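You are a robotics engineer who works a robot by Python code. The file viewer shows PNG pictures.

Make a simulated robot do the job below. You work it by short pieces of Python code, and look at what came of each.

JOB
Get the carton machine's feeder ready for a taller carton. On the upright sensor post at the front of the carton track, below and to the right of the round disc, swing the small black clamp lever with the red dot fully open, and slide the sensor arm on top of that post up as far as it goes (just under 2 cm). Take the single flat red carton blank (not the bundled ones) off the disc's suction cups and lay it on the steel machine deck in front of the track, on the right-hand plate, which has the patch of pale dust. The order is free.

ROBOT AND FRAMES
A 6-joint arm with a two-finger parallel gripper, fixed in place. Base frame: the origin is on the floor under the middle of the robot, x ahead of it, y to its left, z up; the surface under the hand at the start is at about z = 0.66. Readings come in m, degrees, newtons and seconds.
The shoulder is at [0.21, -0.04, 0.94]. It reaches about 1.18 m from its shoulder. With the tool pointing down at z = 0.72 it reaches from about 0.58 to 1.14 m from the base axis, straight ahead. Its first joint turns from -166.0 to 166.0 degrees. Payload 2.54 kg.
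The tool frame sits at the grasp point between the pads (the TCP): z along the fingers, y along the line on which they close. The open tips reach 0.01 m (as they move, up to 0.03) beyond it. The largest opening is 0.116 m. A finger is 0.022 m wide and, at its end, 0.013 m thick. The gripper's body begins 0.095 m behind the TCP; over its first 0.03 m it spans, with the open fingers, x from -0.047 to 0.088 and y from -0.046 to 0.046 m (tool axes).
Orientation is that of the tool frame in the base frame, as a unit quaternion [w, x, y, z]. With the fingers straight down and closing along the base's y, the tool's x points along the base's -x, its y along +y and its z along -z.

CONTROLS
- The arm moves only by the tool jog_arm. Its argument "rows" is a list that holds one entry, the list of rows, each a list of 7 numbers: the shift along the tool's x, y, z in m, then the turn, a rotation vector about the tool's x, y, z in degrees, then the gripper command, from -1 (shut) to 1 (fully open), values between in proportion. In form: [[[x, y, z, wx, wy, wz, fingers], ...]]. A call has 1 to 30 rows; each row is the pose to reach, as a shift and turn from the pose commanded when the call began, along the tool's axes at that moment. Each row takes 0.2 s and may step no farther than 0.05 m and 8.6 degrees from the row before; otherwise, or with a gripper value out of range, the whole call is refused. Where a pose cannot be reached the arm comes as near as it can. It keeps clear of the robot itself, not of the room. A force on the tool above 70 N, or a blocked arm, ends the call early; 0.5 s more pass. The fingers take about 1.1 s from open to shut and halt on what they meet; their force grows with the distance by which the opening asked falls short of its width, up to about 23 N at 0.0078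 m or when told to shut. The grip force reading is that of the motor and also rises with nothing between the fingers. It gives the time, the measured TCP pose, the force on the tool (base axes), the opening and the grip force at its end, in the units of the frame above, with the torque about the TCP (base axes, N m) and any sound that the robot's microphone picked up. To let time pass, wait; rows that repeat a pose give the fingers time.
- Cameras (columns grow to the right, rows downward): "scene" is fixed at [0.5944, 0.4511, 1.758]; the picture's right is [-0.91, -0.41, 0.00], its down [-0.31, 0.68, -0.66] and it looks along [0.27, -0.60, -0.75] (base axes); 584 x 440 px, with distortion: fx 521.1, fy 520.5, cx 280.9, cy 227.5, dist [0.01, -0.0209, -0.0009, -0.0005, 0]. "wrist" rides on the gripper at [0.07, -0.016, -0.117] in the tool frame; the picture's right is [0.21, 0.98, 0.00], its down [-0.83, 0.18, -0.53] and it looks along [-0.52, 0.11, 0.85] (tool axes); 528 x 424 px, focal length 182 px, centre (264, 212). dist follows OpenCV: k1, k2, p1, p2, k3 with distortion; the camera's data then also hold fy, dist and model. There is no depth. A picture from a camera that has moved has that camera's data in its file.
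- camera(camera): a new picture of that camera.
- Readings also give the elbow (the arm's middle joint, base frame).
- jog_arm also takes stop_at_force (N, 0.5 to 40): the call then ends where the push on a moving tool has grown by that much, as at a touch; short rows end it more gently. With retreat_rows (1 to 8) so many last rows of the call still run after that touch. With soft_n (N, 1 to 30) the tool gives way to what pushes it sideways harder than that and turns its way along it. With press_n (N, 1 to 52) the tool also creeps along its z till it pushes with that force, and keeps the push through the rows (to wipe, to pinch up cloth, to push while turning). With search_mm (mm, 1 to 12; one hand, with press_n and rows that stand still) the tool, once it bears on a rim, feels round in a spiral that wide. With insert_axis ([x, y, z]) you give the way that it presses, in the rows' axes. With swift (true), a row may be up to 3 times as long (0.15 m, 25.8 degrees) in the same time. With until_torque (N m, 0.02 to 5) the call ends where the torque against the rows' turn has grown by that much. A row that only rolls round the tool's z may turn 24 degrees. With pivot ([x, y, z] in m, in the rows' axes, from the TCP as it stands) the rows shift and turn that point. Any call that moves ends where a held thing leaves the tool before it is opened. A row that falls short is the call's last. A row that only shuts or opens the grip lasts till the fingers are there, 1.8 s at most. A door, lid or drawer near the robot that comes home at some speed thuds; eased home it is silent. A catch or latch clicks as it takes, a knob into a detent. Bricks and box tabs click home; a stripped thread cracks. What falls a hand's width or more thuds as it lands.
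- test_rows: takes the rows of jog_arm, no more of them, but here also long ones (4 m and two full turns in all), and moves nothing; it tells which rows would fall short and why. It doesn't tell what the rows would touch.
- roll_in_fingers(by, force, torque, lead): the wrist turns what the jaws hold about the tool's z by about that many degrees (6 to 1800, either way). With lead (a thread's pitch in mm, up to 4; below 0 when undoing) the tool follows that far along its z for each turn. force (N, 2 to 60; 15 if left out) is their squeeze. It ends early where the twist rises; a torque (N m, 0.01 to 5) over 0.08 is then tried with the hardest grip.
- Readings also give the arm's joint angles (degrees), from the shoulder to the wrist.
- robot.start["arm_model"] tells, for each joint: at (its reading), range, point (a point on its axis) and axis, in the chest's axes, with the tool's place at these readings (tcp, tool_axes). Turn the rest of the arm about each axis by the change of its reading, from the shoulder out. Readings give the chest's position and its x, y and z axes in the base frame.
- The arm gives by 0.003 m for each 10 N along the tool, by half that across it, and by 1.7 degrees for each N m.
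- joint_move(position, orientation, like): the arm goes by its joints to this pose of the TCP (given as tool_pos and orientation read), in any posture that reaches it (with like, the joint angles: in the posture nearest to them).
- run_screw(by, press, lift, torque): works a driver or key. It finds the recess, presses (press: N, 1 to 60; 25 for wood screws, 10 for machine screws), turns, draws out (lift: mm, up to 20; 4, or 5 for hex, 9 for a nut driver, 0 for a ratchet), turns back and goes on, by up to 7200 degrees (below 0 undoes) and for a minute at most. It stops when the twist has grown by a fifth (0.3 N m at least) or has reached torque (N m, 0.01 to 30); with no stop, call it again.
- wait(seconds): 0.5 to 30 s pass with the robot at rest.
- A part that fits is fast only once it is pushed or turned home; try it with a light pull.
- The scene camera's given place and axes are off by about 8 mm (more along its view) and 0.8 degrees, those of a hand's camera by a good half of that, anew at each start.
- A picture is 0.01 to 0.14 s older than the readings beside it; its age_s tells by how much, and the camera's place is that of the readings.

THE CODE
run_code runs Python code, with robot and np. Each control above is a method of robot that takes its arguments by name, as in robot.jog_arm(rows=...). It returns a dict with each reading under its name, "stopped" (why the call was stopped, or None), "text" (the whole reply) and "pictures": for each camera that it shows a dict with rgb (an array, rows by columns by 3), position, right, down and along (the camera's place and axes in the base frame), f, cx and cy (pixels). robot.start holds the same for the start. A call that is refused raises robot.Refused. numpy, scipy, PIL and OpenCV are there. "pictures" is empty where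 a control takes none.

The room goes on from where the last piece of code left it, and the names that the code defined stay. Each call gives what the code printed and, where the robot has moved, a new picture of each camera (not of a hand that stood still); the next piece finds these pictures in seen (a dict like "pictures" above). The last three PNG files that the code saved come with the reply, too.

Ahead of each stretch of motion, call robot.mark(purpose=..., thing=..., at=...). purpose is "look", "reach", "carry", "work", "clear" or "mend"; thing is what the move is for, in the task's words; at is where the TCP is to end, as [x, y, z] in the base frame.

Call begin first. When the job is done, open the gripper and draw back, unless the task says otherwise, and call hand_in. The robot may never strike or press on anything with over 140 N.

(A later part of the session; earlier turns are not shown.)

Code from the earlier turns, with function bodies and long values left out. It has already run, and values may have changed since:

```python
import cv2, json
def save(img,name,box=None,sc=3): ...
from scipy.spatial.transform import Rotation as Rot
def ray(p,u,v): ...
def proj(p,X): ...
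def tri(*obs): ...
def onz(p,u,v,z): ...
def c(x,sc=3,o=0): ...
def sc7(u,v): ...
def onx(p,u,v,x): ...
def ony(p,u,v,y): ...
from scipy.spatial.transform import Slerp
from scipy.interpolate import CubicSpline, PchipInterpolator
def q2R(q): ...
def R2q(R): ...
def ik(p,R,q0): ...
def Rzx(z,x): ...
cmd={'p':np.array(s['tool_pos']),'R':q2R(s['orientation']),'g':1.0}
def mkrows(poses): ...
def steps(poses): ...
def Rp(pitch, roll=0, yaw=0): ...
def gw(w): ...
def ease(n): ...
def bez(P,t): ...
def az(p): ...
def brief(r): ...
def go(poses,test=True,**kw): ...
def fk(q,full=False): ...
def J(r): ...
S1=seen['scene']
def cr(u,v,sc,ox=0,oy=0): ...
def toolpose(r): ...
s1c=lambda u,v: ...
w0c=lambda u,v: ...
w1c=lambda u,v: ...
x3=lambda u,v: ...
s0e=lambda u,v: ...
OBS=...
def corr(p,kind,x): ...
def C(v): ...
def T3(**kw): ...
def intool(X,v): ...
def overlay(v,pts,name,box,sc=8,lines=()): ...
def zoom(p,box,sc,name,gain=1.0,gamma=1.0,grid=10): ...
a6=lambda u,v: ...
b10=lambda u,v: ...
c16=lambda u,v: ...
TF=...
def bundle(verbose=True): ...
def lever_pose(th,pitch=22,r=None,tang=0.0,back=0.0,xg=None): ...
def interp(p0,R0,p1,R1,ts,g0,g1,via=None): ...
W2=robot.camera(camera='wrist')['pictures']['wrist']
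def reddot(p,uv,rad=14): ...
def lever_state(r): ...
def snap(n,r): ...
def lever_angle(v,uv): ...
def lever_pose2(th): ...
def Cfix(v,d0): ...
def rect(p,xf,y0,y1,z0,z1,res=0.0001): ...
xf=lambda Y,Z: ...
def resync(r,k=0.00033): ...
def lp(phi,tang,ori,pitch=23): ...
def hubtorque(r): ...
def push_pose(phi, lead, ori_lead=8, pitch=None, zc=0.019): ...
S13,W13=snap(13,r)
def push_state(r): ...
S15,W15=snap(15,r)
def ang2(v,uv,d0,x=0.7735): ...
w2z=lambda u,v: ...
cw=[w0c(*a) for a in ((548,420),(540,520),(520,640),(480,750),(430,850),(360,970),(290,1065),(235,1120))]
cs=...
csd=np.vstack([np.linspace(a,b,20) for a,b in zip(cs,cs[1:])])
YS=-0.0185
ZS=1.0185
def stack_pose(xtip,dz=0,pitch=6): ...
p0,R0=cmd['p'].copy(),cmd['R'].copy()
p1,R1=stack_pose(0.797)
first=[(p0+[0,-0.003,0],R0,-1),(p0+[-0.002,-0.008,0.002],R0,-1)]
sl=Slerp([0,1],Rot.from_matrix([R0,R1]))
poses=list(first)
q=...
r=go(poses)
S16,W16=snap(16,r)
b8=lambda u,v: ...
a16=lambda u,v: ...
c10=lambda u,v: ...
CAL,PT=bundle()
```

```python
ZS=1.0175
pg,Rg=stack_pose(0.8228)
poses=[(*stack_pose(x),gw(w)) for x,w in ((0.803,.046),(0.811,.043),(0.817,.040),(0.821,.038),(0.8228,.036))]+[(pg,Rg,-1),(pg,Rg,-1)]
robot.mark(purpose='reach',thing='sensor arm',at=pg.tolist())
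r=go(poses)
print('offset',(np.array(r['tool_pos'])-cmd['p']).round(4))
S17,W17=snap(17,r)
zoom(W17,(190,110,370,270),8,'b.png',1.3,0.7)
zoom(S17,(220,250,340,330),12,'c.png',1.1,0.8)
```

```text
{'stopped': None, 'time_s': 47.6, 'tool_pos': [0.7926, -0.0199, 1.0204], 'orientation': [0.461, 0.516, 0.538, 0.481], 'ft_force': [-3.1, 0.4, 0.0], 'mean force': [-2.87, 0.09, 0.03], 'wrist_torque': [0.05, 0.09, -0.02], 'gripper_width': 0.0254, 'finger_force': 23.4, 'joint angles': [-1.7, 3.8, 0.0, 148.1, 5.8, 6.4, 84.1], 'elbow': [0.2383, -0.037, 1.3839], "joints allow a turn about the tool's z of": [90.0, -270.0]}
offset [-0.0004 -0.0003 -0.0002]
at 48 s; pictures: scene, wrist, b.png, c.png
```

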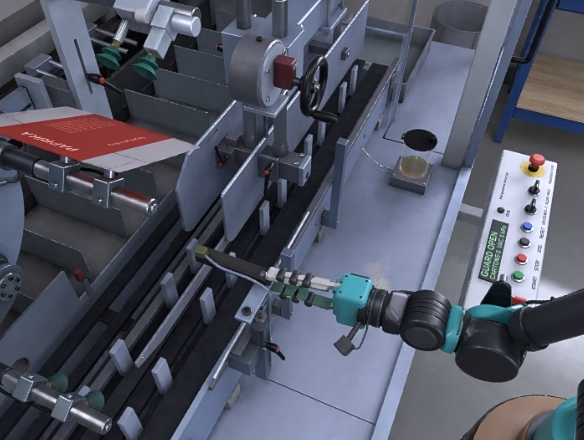

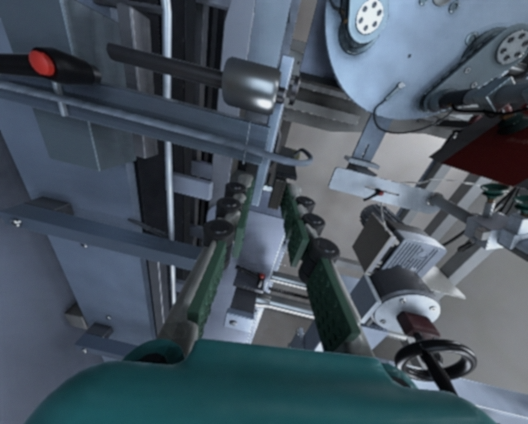

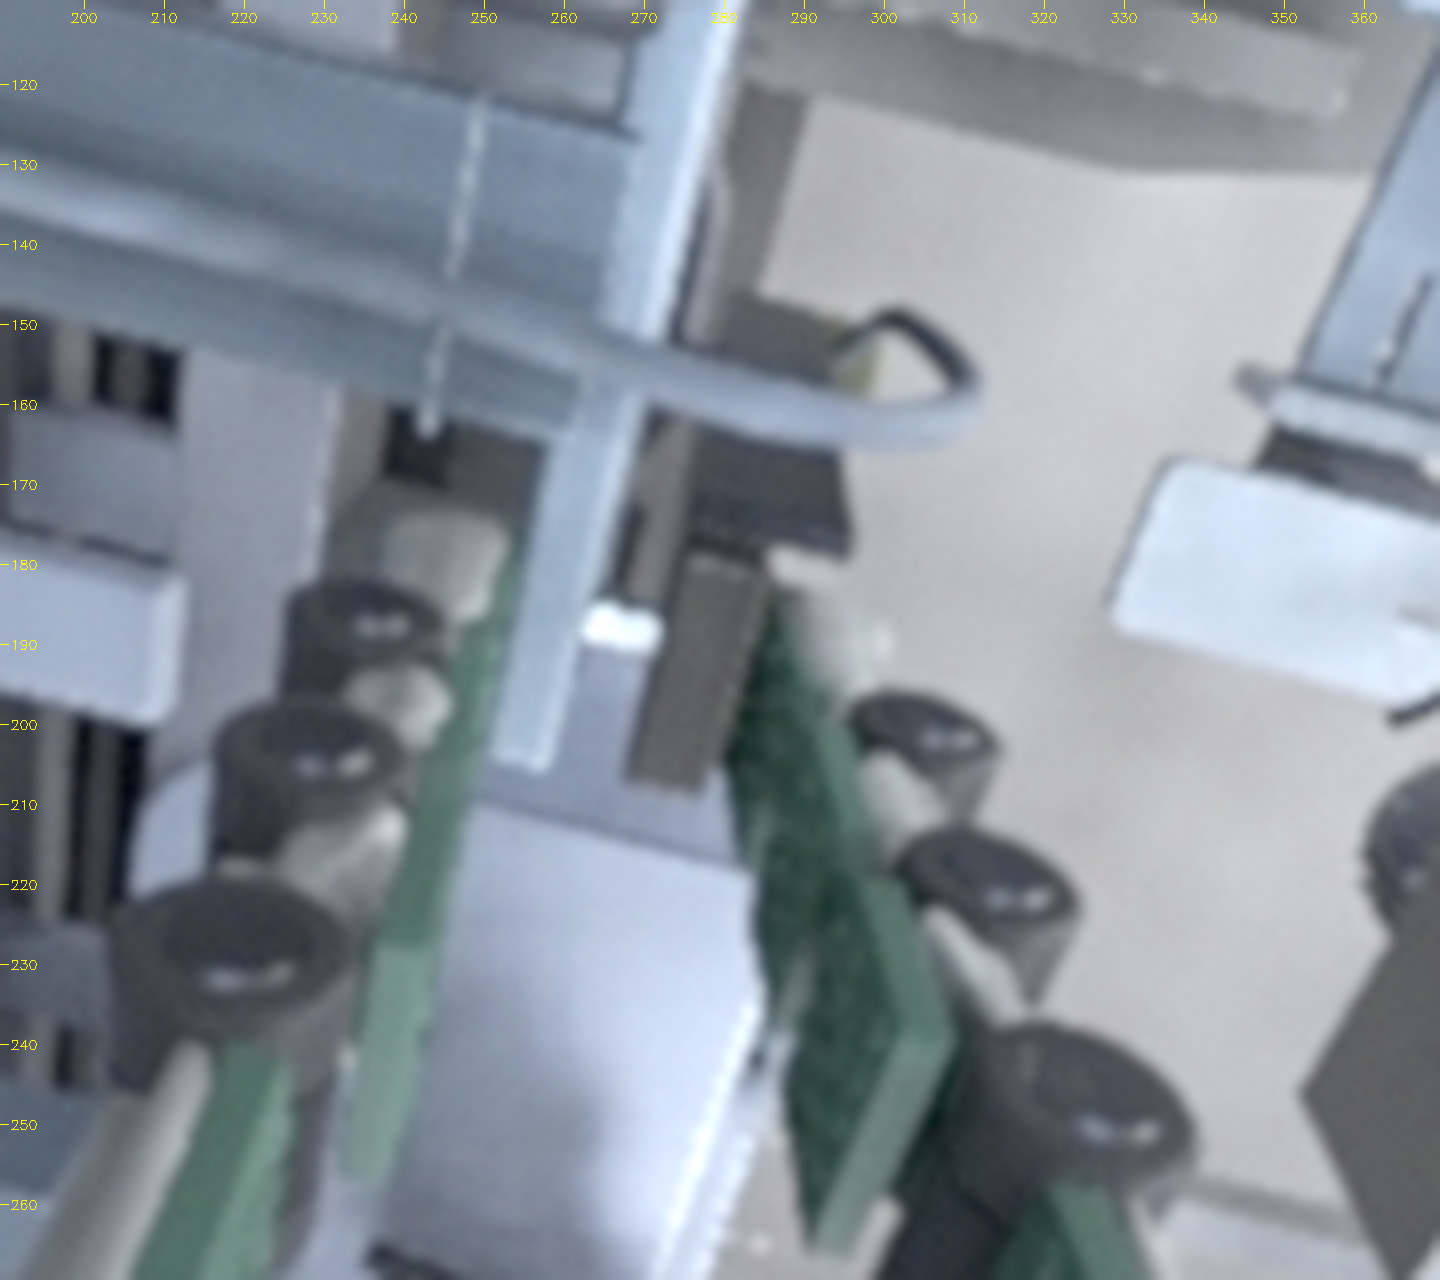

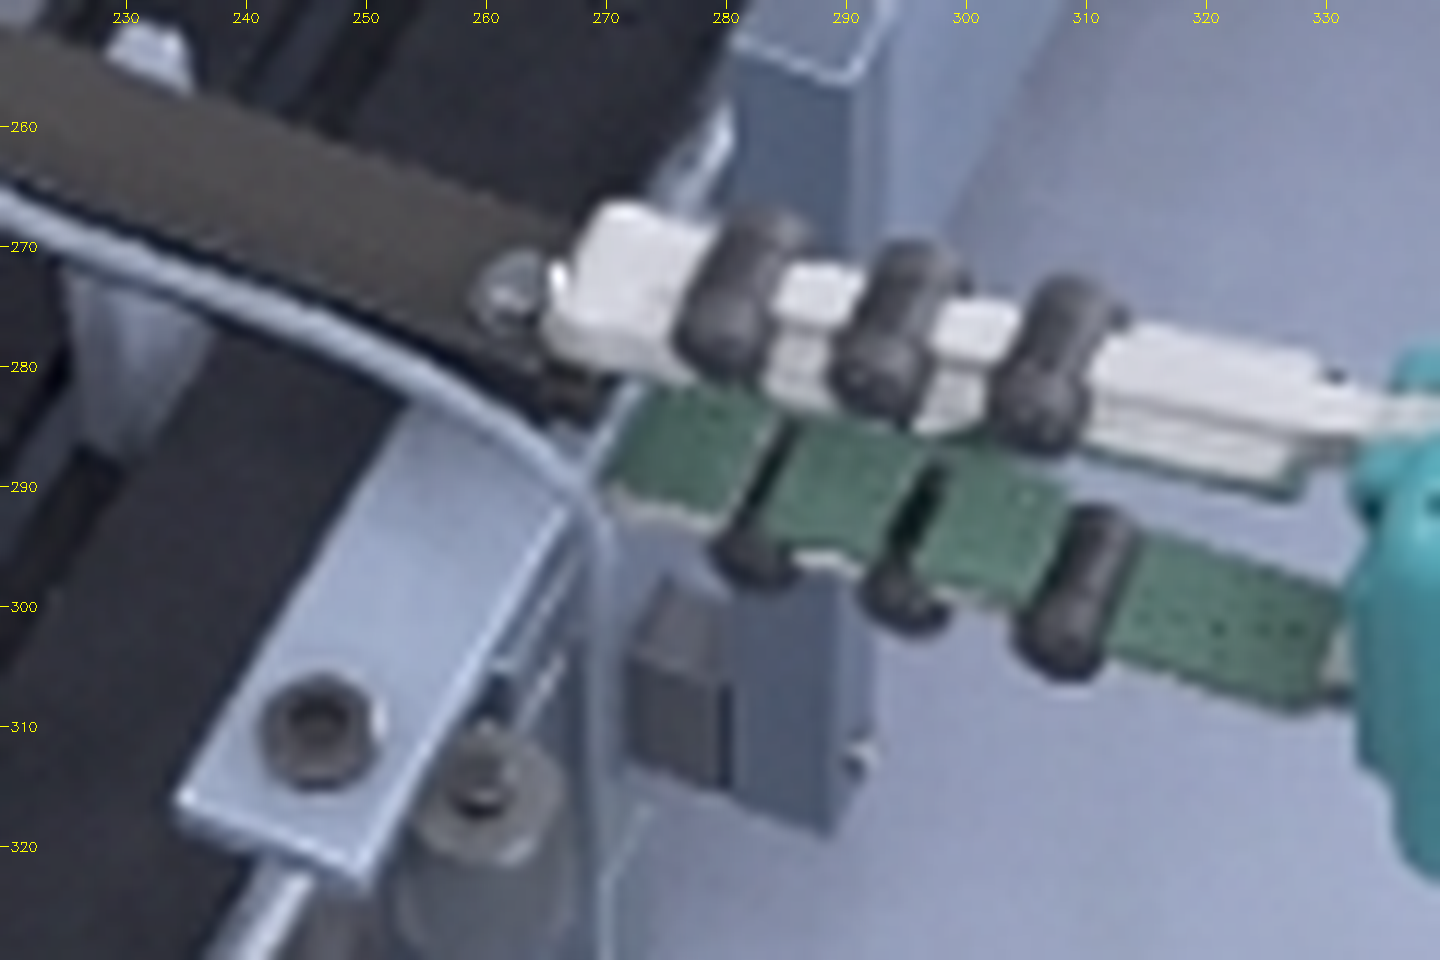

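```python
z0=r['tool_pos'][2]
poses=[(*stack_pose(0.8228,dz),-1) for dz in np.arange(0.0025,0.0326,0.0025)]
robot.mark(purpose='work',thing='sensor arm',at=(pg+[0,0,0.019]).tolist())
r=go(poses,stop_at_force=26)
print('rise',r['tool_pos'][2]-z0)
S18,W18=snap(18,r)
zoom(W18,(170,80,370,270),7,'b.png',1.3,0.7)
zoom(S18,(180,230,340,380),8,'c.png',1.1,0.8)
```

```text
{'stopped': "stopped in row 12: the force on the tool changed by as much as was asked; the commanded pose now lies on the row's line, as far along as the tool got", 'time_s': 50.5, 'tool_pos': [0.7916, -0.0198, 1.0383], 'orientation': [0.46, 0.516, 0.54, 0.48], 'ft_force': [-0.8, 1.7, -5.8], 'wrist_torque': [0.04, 0.11, 0.08], 'gripper_width': 0.0254, 'finger_force': 22.5, 'joint angles': [-1.6, 0.3, 0.0, 143.4, 7.6, 6.7, 82.3], 'elbow': [0.2139, -0.0397, 1.3849], "joints allow a turn about the tool's z of": [90.0, -260.0], 'stopped in row 12': "the force on the tool changed by as much as was asked; the commanded pose now lies on the row's line, as far along as the tool got"}
rise 0.017900000000000027
at 50 s; pictures: scene, wrist, b.png, c.png
```

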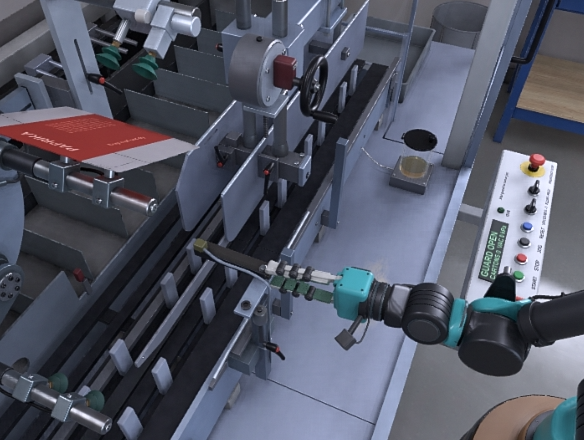

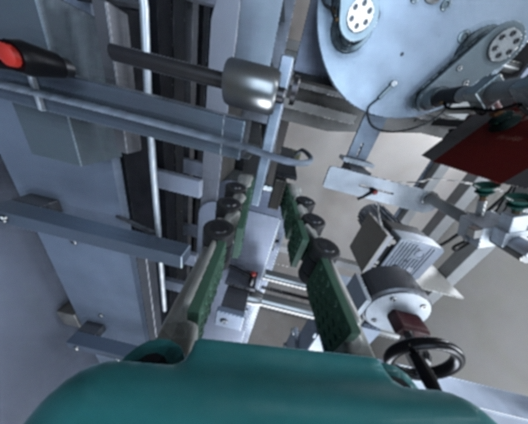

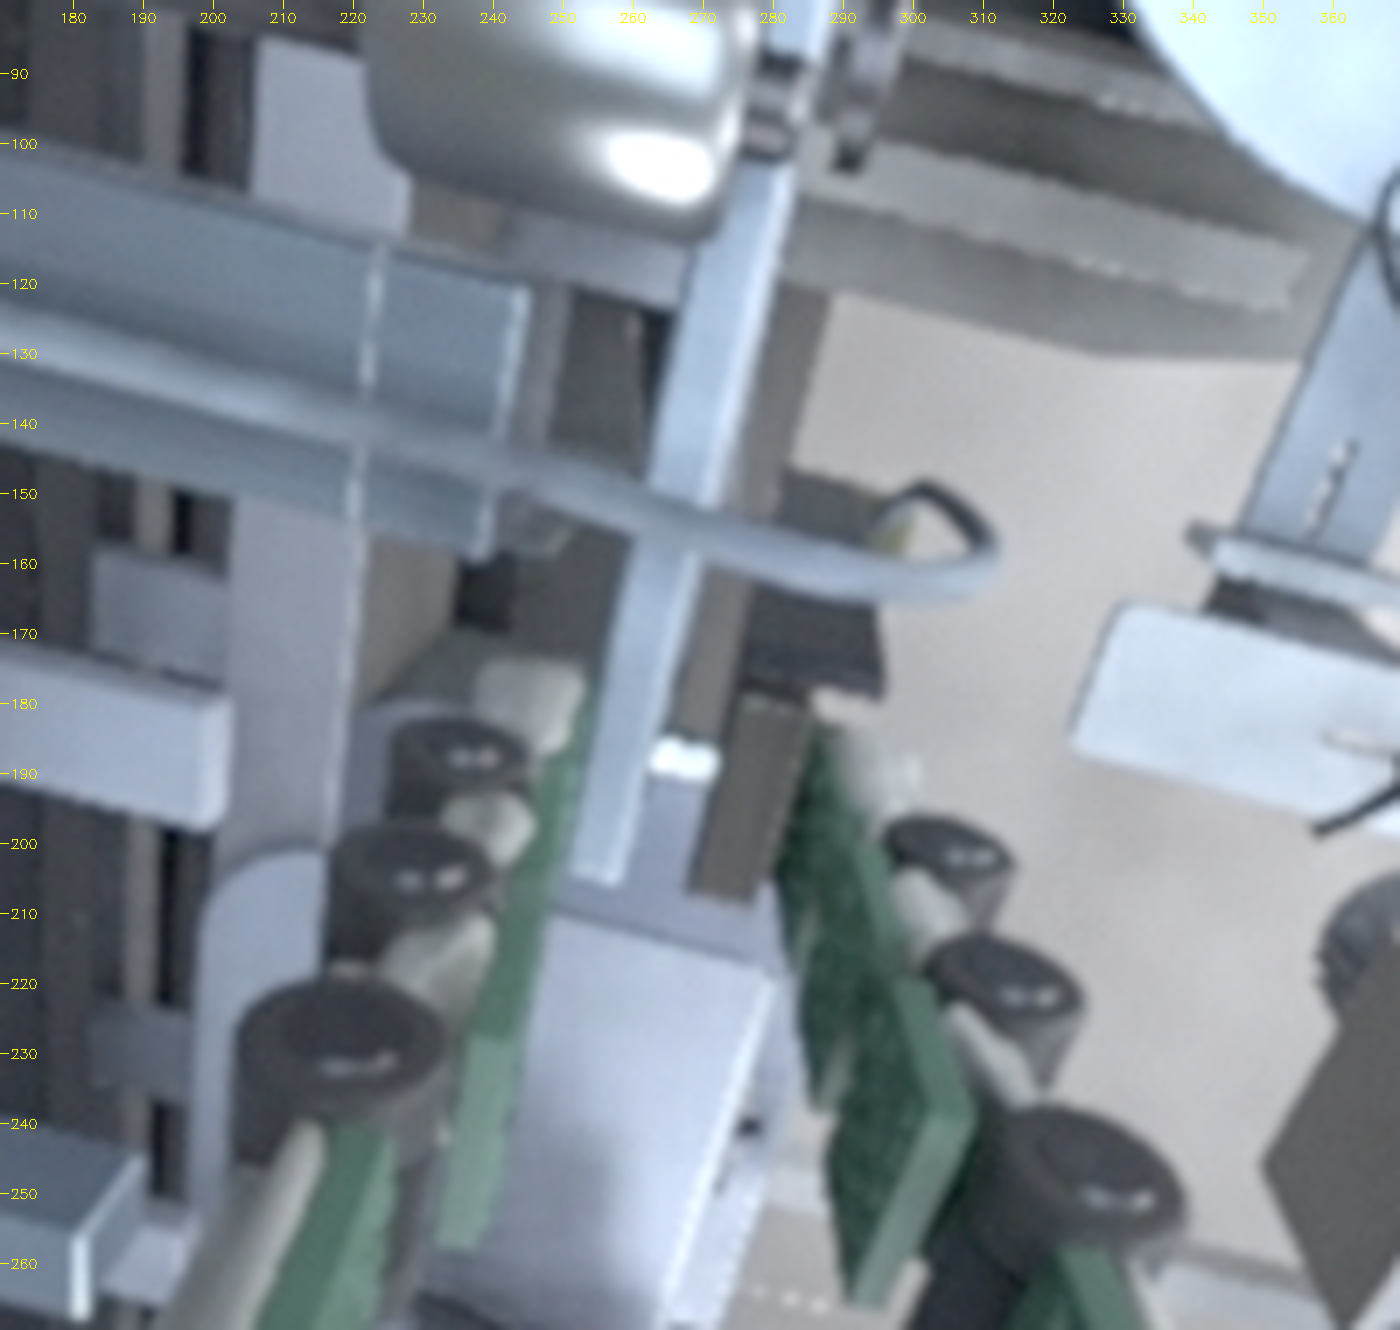

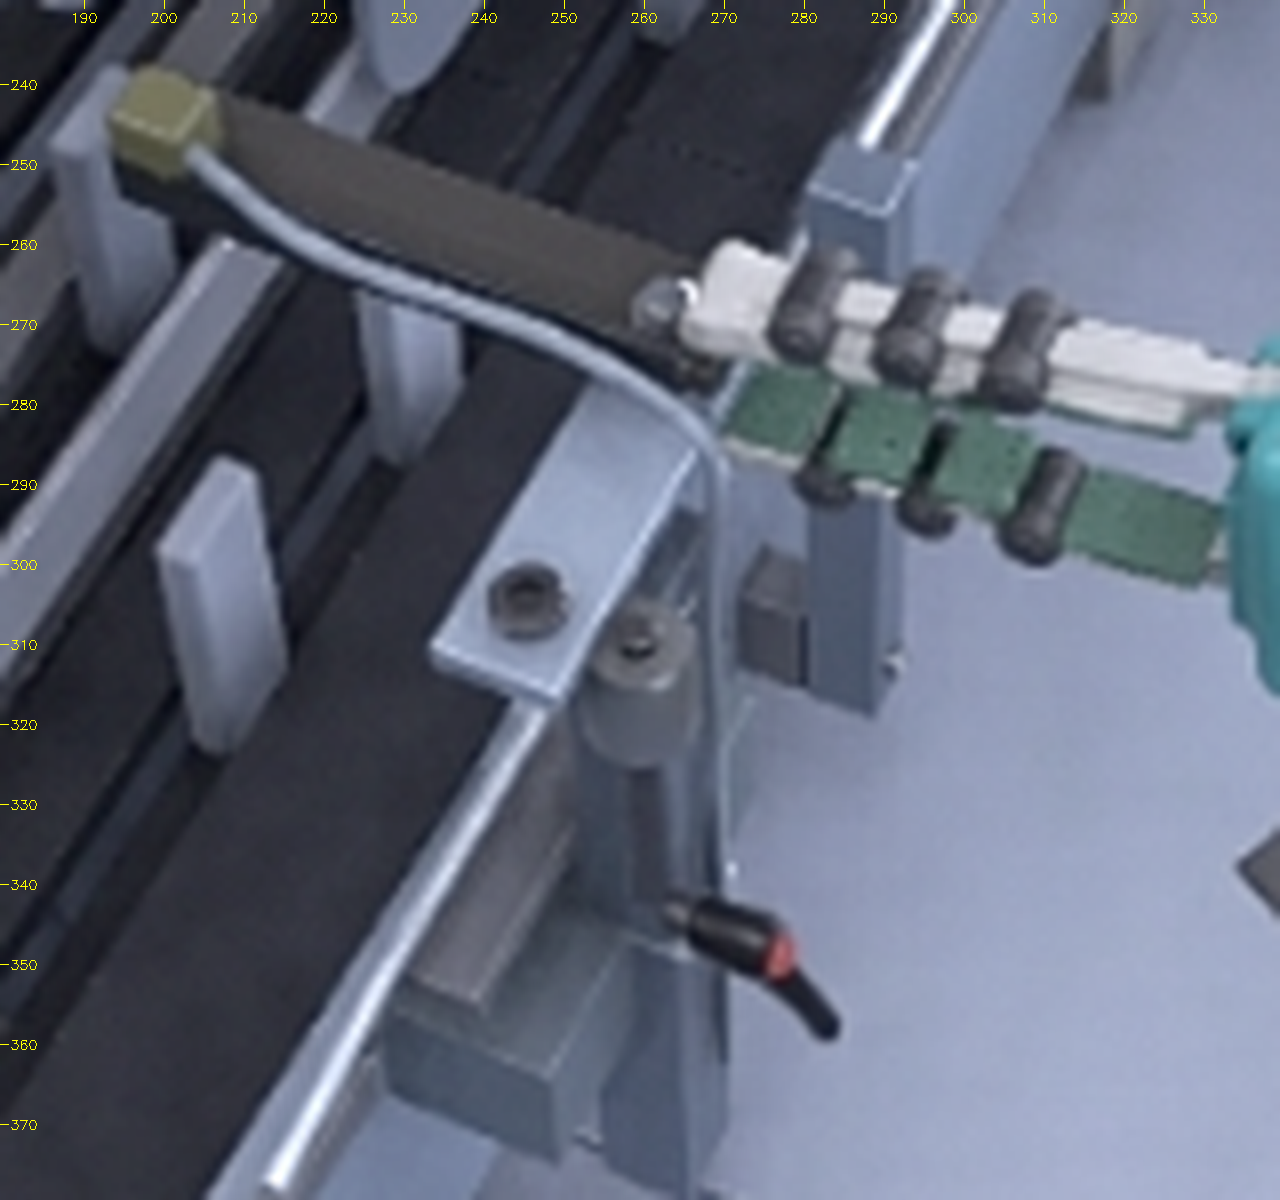

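```python
cS=C('S0')
e0,e1=PT['bl_r2'],PT['bl_r1']
# tilt from the printed boundary, which runs square to the right edge
ex=np.array([1.,0,0]);cl=onx(cS,*sc7(572,570),e0[0]);u=(cl-e0);Wd=np.linalg.norm(u);u/=Wd;n=np.cross(ex,u)
print('left end of boundary',cl,'width',Wd,'tilt',np.degrees(np.arctan2(u[2],u[1])))
def onpl(p,uv,P,n): o,d=ray(p,*uv);return o+d*((P-o)@n)/(d@n)
for k,uv in dict(B=(1392,470),B2=(1300,503),Cc=(822,652),A=(460,185),farleft=(0,330),fold=(800,510)).items():
    X=onpl(cS,sc7(*uv),e0,n);print(k,X.round(4),'along u',((X-e0)@u).round(4))
print('block1 corner',T3(S0=sc7(447,612),W16=a16(1165,120)),T3(S0=sc7(447,612),W16=a16(1025,222)))
print('opp cup far',T3(S0=x3(322,183),W16=a16(1085,735)),'near',T3(S0=x3(436,212),W16=a16(1270,795)))
print('opp shaft end',T3(S0=x3(587,78),W16=a16(1325,1120)))
zoom(S16,(215,0,375,190),7,'a.png',1.2,0.8,grid=20)
zoom(W16,(350,250,490,400),8,'b.png',1.3,0.7)
zoom(S16,(260,120,584,440),4,'c.png',1.1,0.9,grid=20)
```

```text
left end of boundary [0.9366 0.1783 1.4066] width 0.17287687984614572 tilt 27.710076569809164
B [0.8945 0.0301 1.3287] along u 0.0054
B2 [0.893  0.0609 1.3449] along u 0.0402
Cc [0.8929 0.1772 1.406 ] along u 0.1716
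A [1.1083 0.0318 1.3297] along u 0.0075
farleft [1.0659 0.163  1.3986] along u 0.1556
fold [0.9372 0.1316 1.3821] along u 0.1201
block1 corner (array([1.0295, 0.1441, 1.3215]), [0.0127, 0.0127]) (array([1.0435, 0.1269, 1.3108]), [0.0054, 0.0054])
opp cup far (array([1.0277, 0.0111, 1.4095]), [0.0009, 0.0009]) near (array([0.972 , 0.011 , 1.4088]), [0.0008, 0.0008])
opp shaft end (array([ 0.9333, -0.0593,  1.444 ]), [0.0024, 0.0024])
at 50 s; pictures: a.png, b.png, c.png
```

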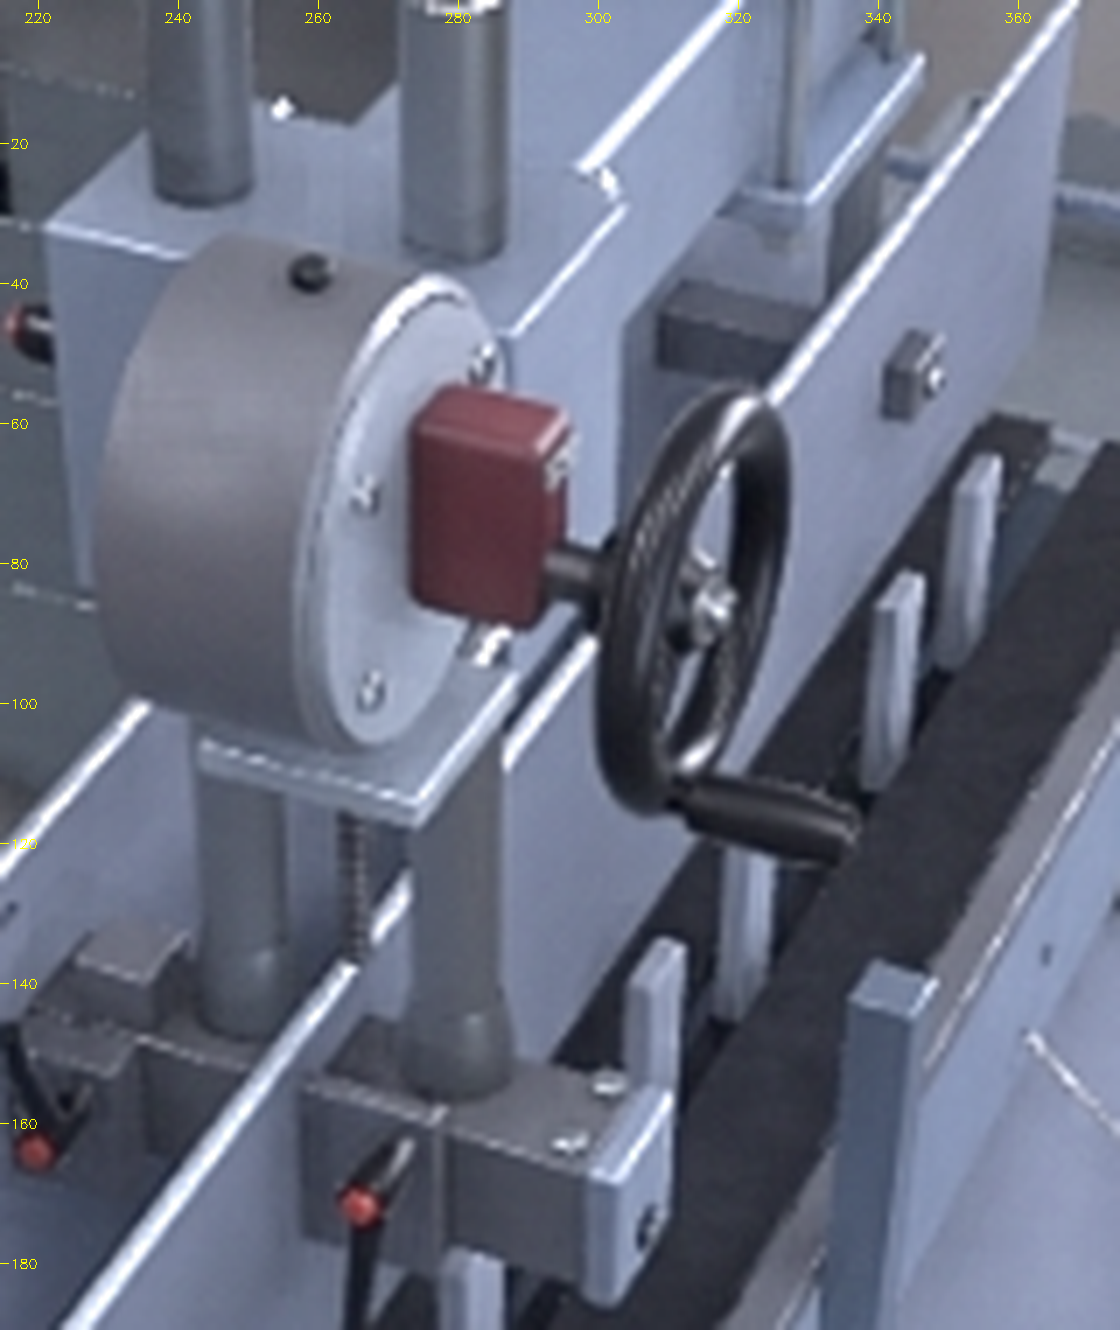

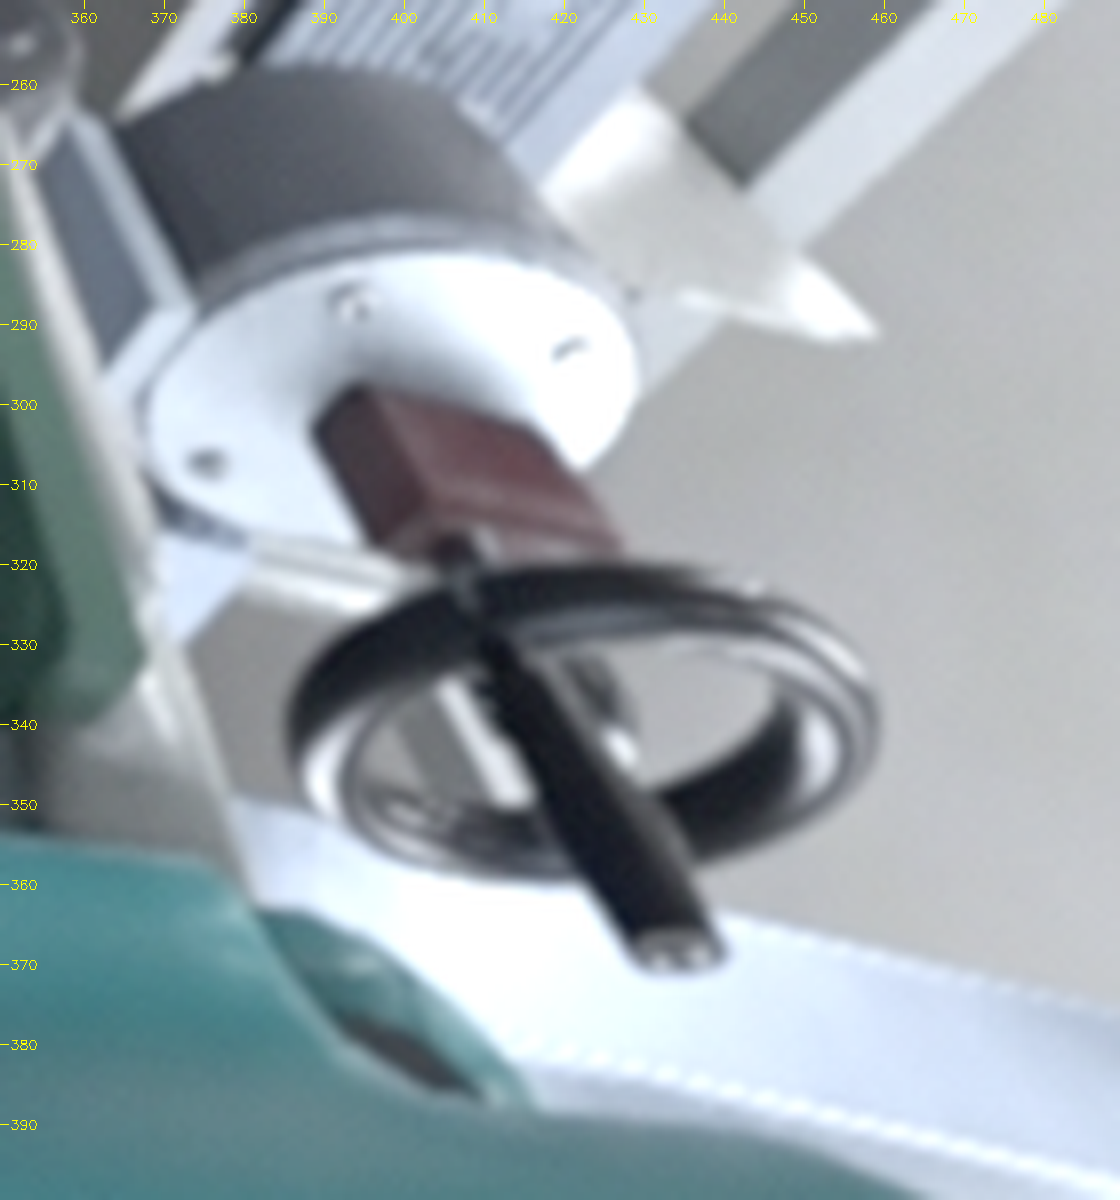

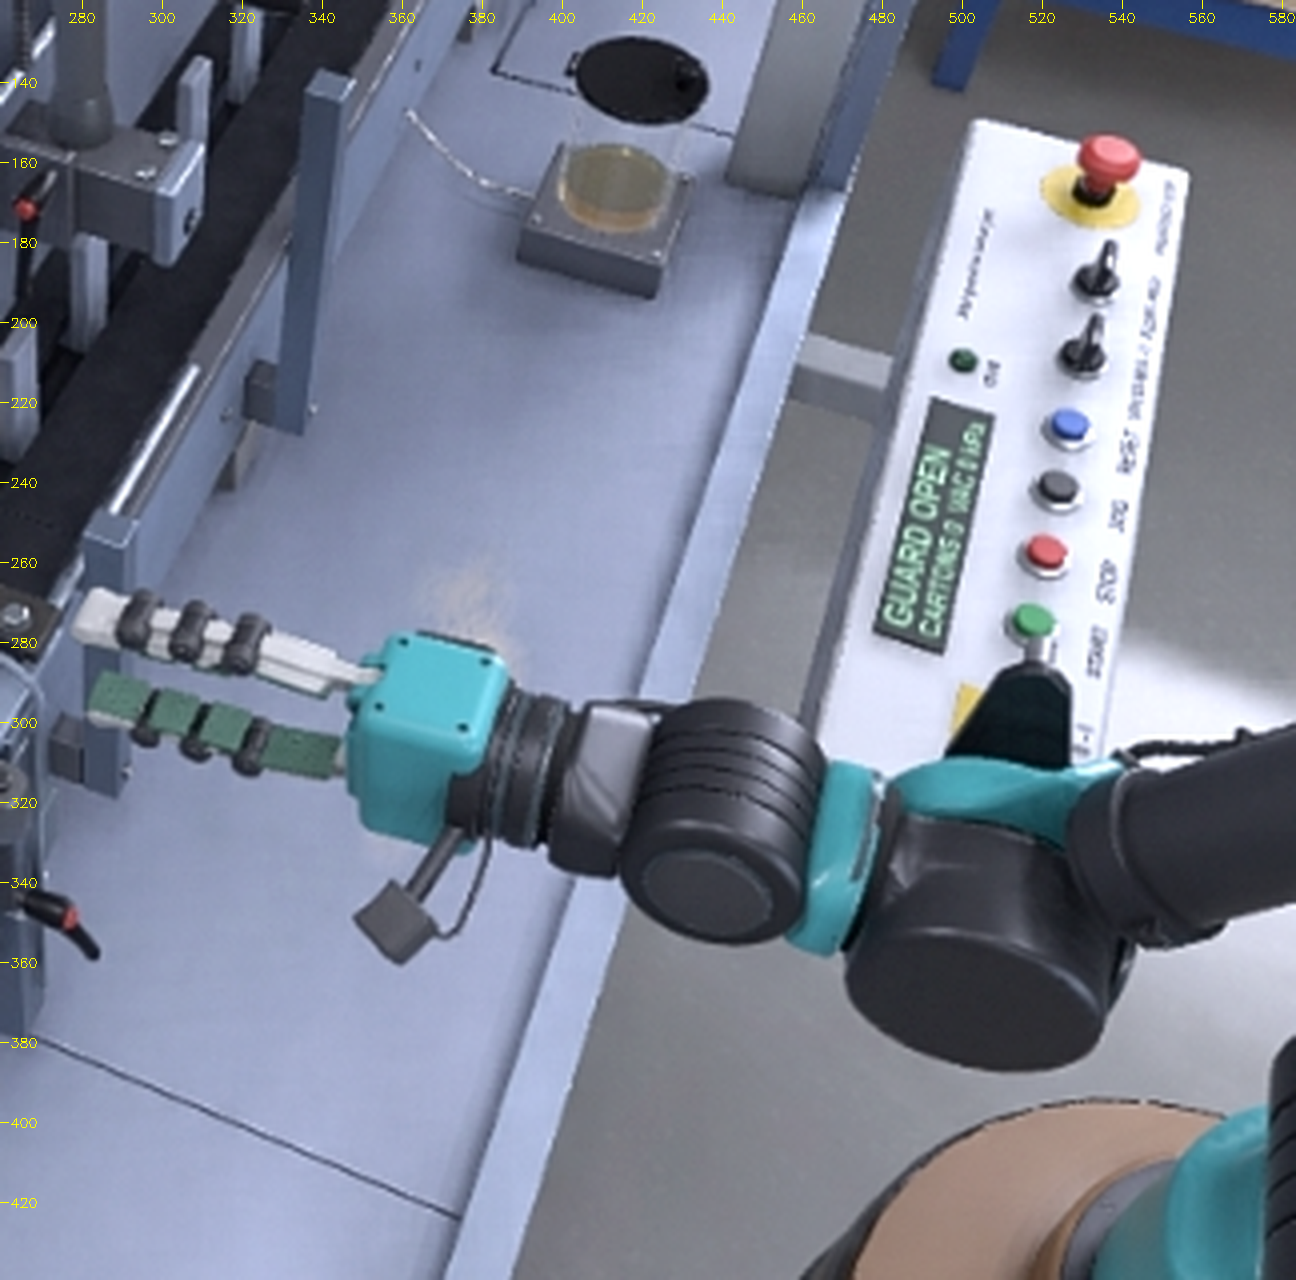

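```python
sa=lambda u,v:cr(u,v,7,215,0);wb=lambda u,v:cr(u,v,8,350,250);sd=lambda u,v:cr(u,v,4,260,120)
print('crank tip',T3(S16=sa(850,838),W16=wb(678,952)))
print('wheel hub',T3(S16=sa(715,607),W16=wb(622,745)))
print('bracket',T3(S16=sa(648,1225),W16=(237.5,311)))
for k,uv in dict(seam_front=(458,1218),seam_back=(40,1038),rim_far=(800,205),oil_fl=(517,260),oil_fr=(655,297),frame=(725,183),seam2=(493,72),seam2b=(730,135),rim_out=(512,1275)).items():
    print(k,onz(cS,*sd(*uv),0.66))
print('dust',[onz(cS,*x3(*a),0.66) for a in((1075,1005),(1145,780),(1120,890))])
print('post3 top/bottom',onx(cS,*sd(335,97),0.825),onx(cS,*sd(303,433),0.825),'post2',onx(cS,*sd(122,548),0.825))
# shaft under the blank: same length as the other two
W13c=C('W13');z13=lambda u,v:cr(u,v,5,200,180)
print('lower shaft end',T3(S0=x3(320,1278),W13=z13(1358,527)))
for x in (0.87,0.885,0.90,0.915): print('blank shaft end if x',x,onx(cS,*sc7(1075,890),x))
print('shaft root',T3(S0=sc7(235,612),W16=a16(915,225)),T3(S0=sc7(235,612),W18=(455,98)))
W18c=C('W18');print('far cup',onpl(C('W16'),a16(1190,385),e0,n))
```

```text
crank tip (array([ 0.7769, -0.182 ,  1.2651]), [0.0011, 0.0011])
wheel hub (array([ 0.8206, -0.2015,  1.3013]), [0.0, 0.0])
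bracket (array([ 0.8628, -0.2994,  1.0173]), [0.0021, 0.0021])
seam_front [ 0.5723 -0.001   0.66  ]
seam_back [ 0.8176 -0.0012  0.66  ]
rim_far [ 0.571  -0.8774  0.66  ]
oil_fl [ 0.7552 -0.7251  0.66  ]
oil_fr [ 0.6492 -0.7292  0.66  ]
frame [ 0.6305 -0.8788  0.66  ]
seam2 [ 0.839  -0.9367  0.66  ]
seam2b [ 0.6401 -0.9385  0.66  ]
rim_out [0.5376 0.016  0.66  ]
dust [array([ 0.6731, -0.1915,  0.66  ]), array([ 0.6898, -0.4347,  0.66  ]), array([ 0.674, -0.312,  0.66 ])]
post3 top/bottom [ 0.825  -0.4096  1.0301] [ 0.825  -0.4277  0.733 ] post2 [ 0.825  -0.1211  0.9625]
lower shaft end (array([0.9   , 0.3215, 1.0679]), [0.0002, 0.0002])
blank shaft end if x 0.87 [0.87   0.1635 1.3534]
blank shaft end if x 0.885 [0.885  0.1478 1.332 ]
blank shaft end if x 0.9 [0.9    0.1321 1.3107]
blank shaft end if x 0.915 [0.915  0.1165 1.2894]
shaft root (array([1.0843, 0.1338, 1.3078]), [0.0003, 0.0003]) (array([1.082 , 0.132 , 1.3111]), [0.0038, 0.0038])
far cup [1.03180793 0.1038319  1.36748667]
at 50 s; pictures: none, as the robot has not moved
```

```python
resync(r,0.00028)
tp,tR=toolpose(r);pr=tp.copy()
poses=[(pr,tR,gw(0.042)),(pr,tR,gw(0.042))]+[(pr-tR[:,2]*d+[0,0,h],tR,gw(0.042)) for d,h in ((0.004,0),(0.013,0),(0.024,0.002),(0.032,0.005))]
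robot.mark(purpose='clear',thing='sensor arm',at=poses[-1][0].tolist())
r=go(poses)
print('offset',(np.array(r['tool_pos'])-cmd['p']).round(4))
S19,W19=snap(19,r)
def shift(a,b,box):
    g=lambda p:cv2.resize(cv2.cvtColor(p['rgb'],cv2.COLOR_RGB2GRAY),None,fx=8,fy=8,interpolation=cv2.INTER_CUBIC)
    A,B=g(a),g(b);x0,y0,x1,y1=[8*v for v in box];m=96
    res=cv2.matchTemplate(B[y0-m:y1+m,x0-m:x1+m],A[y0:y1,x0:x1],cv2.TM_CCOEFF_NORMED);j,i=np.unravel_index(res.argmax(),res.shape);return (i-m)/8,(j-m)/8,res.max().round(2)
print('cap screw shift start->held',shift(S1,S18,(239,304,253,317)),'start->now',shift(S1,S19,(239,304,253,317)),'18 mm is',(proj(cS,PT['cap']+[0,0,0.018])-proj(cS,PT['cap'])).round(2))
zoom(W19,(170,80,370,270),7,'b.png',1.3,0.7)
```

```text
{'stopped': None, 'time_s': 52.0, 'tool_pos': [0.7608, -0.0214, 1.0461], 'orientation': [0.465, 0.515, 0.536, 0.48], 'ft_force': [0.2, 0.3, -0.7], 'wrist_torque': [0.0, 0.02, 0.02], 'gripper_width': 0.0423, 'finger_force': 0.0, 'joint angles': [-2.0, -4.8, 0.0, 141.8, -0.1, 6.1, 89.8], 'elbow': [0.1712, -0.0404, 1.3816], "joints allow a turn about the tool's z of": [90.0, -270.0]}
offset [ 0.001  -0.0002 -0.0009]
cap screw shift start->held (np.float64(-0.5), np.float64(-5.875), np.float32(0.98)) start->now (np.float64(-0.5), np.float64(-5.875), np.float32(0.98)) 18 mm is [-0.53 -5.93]
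at 52 s; pictures: scene, wrist, b.png
```

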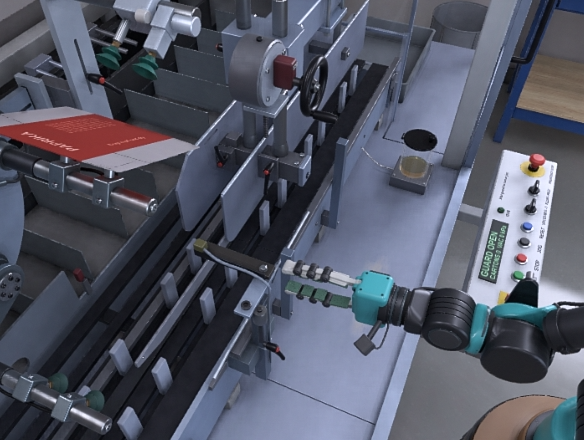

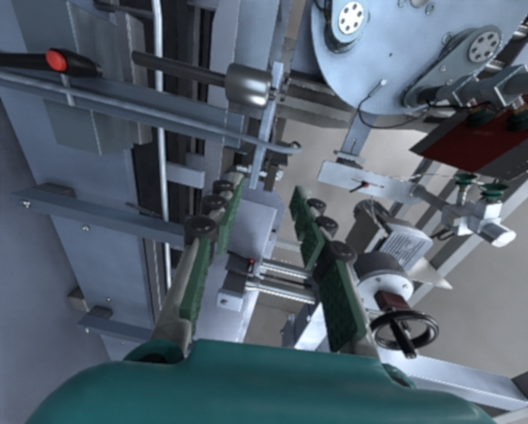

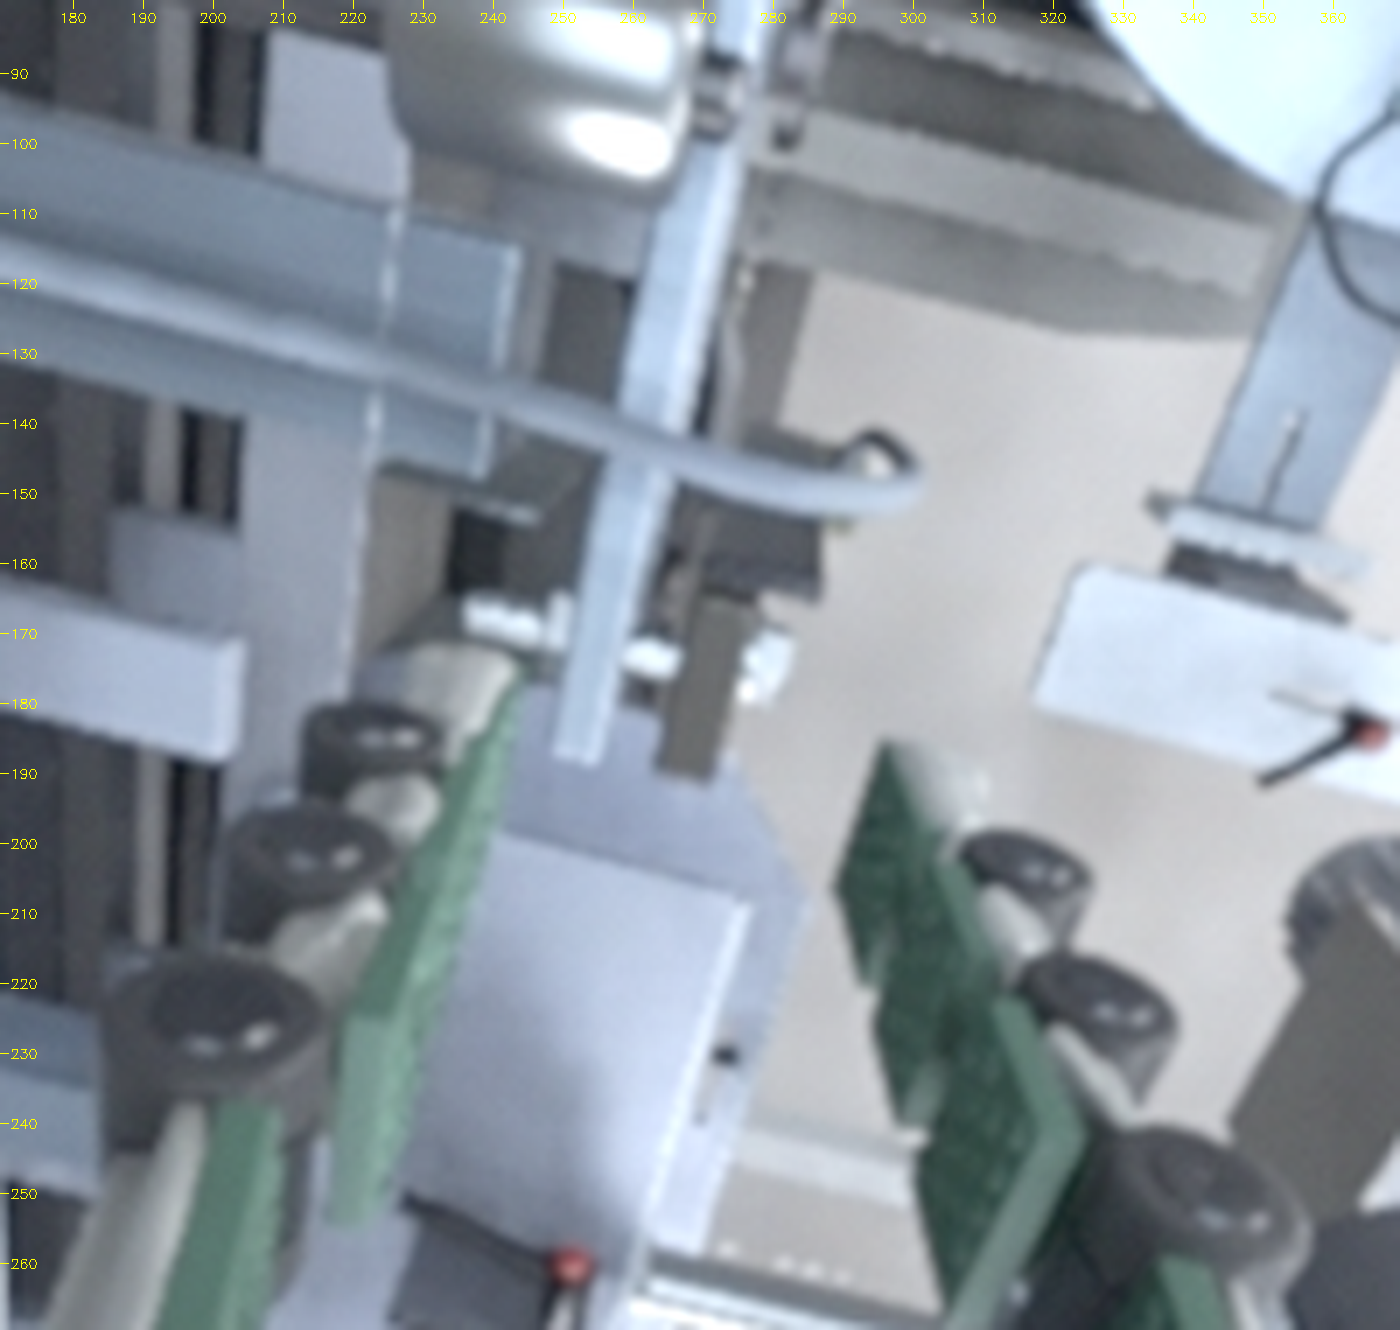

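```python
BOX={'front':([0.818,-0.95,0.6],[1.3,0.6,1.05]),'arm':([0.79,-0.035,0.9],[0.97,0.075,1.075]),'lever':([0.768,0.01,0.83],[0.82,0.045,0.9]),
'wheel':([0.772,-0.26,1.24],[0.9,-0.145,1.36]),'motor':([0.855,-0.33,1.0],[1.2,-0.13,1.37]),'opp':([0.925,-0.1,1.385],[1.2,0.032,1.49]),
'shaft':([0.895,0.115,1.292],[1.2,0.15,1.326]),'shaft2':([0.895,0.28,1.0],[1.2,0.45,1.45]),'panel':([0.3,-0.8,0.5],[0.5,-0.15,0.82]),'deck':([0.53,-1,0.5],[0.85,0.6,0.66])}
def bdist(P,b): return np.linalg.norm(np.maximum(np.maximum(np.array(b[0])-P,P-np.array(b[1])),0),axis=1).min()
GP=np.array([[x,y,z] for x in(-.03,.03) for y in(-.046,.046) for z in(-.095,-.15)]+[[x,y,z] for x in(.055,.092) for y in(-.035,.005) for z in(-.10,-.14)]+[[x,y,z] for x in(-.016,.016) for y in(-.03,.03) for z in(0.012,-.04)])
BP=np.array([[x,0,z] for x in np.linspace(-0.098,0.075,7) for z in np.linspace(0.005,0.22,8)])
def check(poses,q,blank=True,every=1):
    for i,(p,R,g) in enumerate(poses):
        q,e=ik(p,R,q)
        if i%every and i!=len(poses)-1: continue
        P=fk(q,True)[2];d={}
        for k,b in BOX.items():
            d['g-'+k]=bdist(p+GP@R.T,b);d['w-'+k]=bdist(np.array(P[2:]),b)-0.075
            if blank: d['b-'+k]=bdist(p+BP@R.T,b)
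        print(i,p.round(3),q.round(0),[(k,round(float(v),3)) for k,v in sorted(d.items(),key=lambda kv:kv[1])[:2]])
    return q
UG=0.075
def grasp_pose(x,dn=0.0):
    P=e0+u*UG+n*dn;return np.array([x,P[1],P[2]]),Rzx([1,0,0],-u)
pG,RG_=grasp_pose(0.888);qG,_=ik(pG,RG_,np.array([-15,0,90,-90,15,28.]));print('grasp',pG,qG.round(0))
def via_path(V,N,ts=None):
    V=np.array(V,float);dd=np.maximum(np.linalg.norm(np.diff(V[:,:3],axis=0),axis=1)/0.04,np.linalg.norm(np.diff(V[:,3:],axis=0),axis=1)/7.0)
    k=np.r_[0,np.cumsum(dd)];f=PchipInterpolator(k/k[-1],V)
    return [(v[:3],Rp(v[4],v[5],v[3])) for v in f(ease(N) if ts is None else ts)]
VC=[[*(pG+0.012*n),0,0,-62.3],[0.76,0.086,1.372,0,0,-63],[0.655,0.06,1.355,-12,10,-68],[0.60,-0.02,1.22,-46,35,-82],[0.645,-0.16,1.0,-78,38,-90],[0.695,-0.27,0.84,-90,33,-90],[0.70,-0.28,0.79,-90,32,-90]]
car=[(p,R,-1) for p,R in via_path(VC,40)]
q=check(car,qG,every=2)
print(ik(np.array([0.70,-0.245,0.71]),Rp(53,-90,-90),q)[0].round(0))
```

```text
grasp [0.888      0.09164844 1.36108747] [-17.  -6.  93. -90.  17.  28.]
0 [0.883 0.086 1.372] [-17.  -7.  91. -90.  17.  28.] [('g-shaft', 0.027), ('b-opp', 0.037)]
2 [0.87  0.086 1.372] [-17.  -8.  91. -90.  17.  28.] [('g-shaft', 0.03), ('b-opp', 0.037)]
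4 [0.852 0.086 1.372] [-18. -11.  91. -90.  18.  28.] [('b-opp', 0.037), ('g-shaft', 0.041)]
6 [0.825 0.086 1.372] [-19. -14.  90. -90.  19.  28.] [('b-opp', 0.037), ('b-shaft', 0.055)]
8 [0.787 0.086 1.372] [-21. -19.  89. -90.  21.  27.] [('b-opp', 0.037), ('b-shaft', 0.055)]
10 [0.736 0.084 1.371] [-25. -25.  86. -88.  26.  25.] [('b-opp', 0.038), ('b-shaft', 0.053)]
12 [0.67  0.067 1.36 ] [-34. -31.  80. -79.  43.  15.] [('b-shaft', 0.038), ('b-opp', 0.062)]
14 [0.637 0.047 1.339] [-39. -31.  78. -72.  58.  10.] [('b-shaft', 0.053), ('b-wheel', 0.06)]
16 [0.614 0.022 1.298] [-40. -29.  79. -63.  71.   5.] [('b-wheel', 0.059), ('b-motor', 0.088)]
18 [ 0.601 -0.007  1.242] [-36. -27.  84. -56.  79.   2.] [('b-arm', 0.064), ('b-motor', 0.081)]
20 [ 0.603 -0.046  1.178] [-30. -24.  93. -54.  84.   2.] [('b-front', 0.028), ('b-motor', 0.064)]
22 [ 0.619 -0.093  1.103] [-21. -17. 107. -53.  87.   0.] [('b-front', 0.036), ('b-motor', 0.078)]
24 [ 0.637 -0.14   1.03 ] [-13.  -7. 120. -52.  88.  -1.] [('b-front', 0.041), ('b-arm', 0.101)]
26 [ 0.654 -0.183  0.969] [ -7.   3. 132. -52.  88.  -1.] [('b-front', 0.04), ('w-arm', 0.097)]
28 [ 0.672 -0.223  0.921] [ -2.  13. 141. -54.  89.  -1.] [('b-front', 0.036), ('w-arm', 0.057)]
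30 [ 0.686 -0.251  0.882] [  1.  21. 148. -56.  88.  -1.] [('b-front', 0.031), ('w-arm', 0.034)]
32 [ 0.693 -0.267  0.85 ] [  2.  27. 153. -57.  88.  -1.] [('w-arm', 0.025), ('b-front', 0.026)]
34 [ 0.697 -0.274  0.825] [  3.  31. 157. -57.  87.  -2.] [('b-front', 0.023), ('w-arm', 0.023)]
36 [ 0.699 -0.277  0.808] [  3.  34. 159. -58.  87.  -2.] [('b-front', 0.021), ('w-arm', 0.022)]
38 [ 0.7   -0.279  0.795] [  4.  36. 161. -58.  87.  -2.] [('b-deck', 0.018), ('b-front', 0.02)]
39 [ 0.7  -0.28  0.79] [  4.  37. 162. -58.  87.  -2.] [('b-deck', 0.013), ('b-front', 0.02)]
[  7.  39. 164. -37.  86.  -5.]
at 52 s; pictures: none, as the robot has not moved
```

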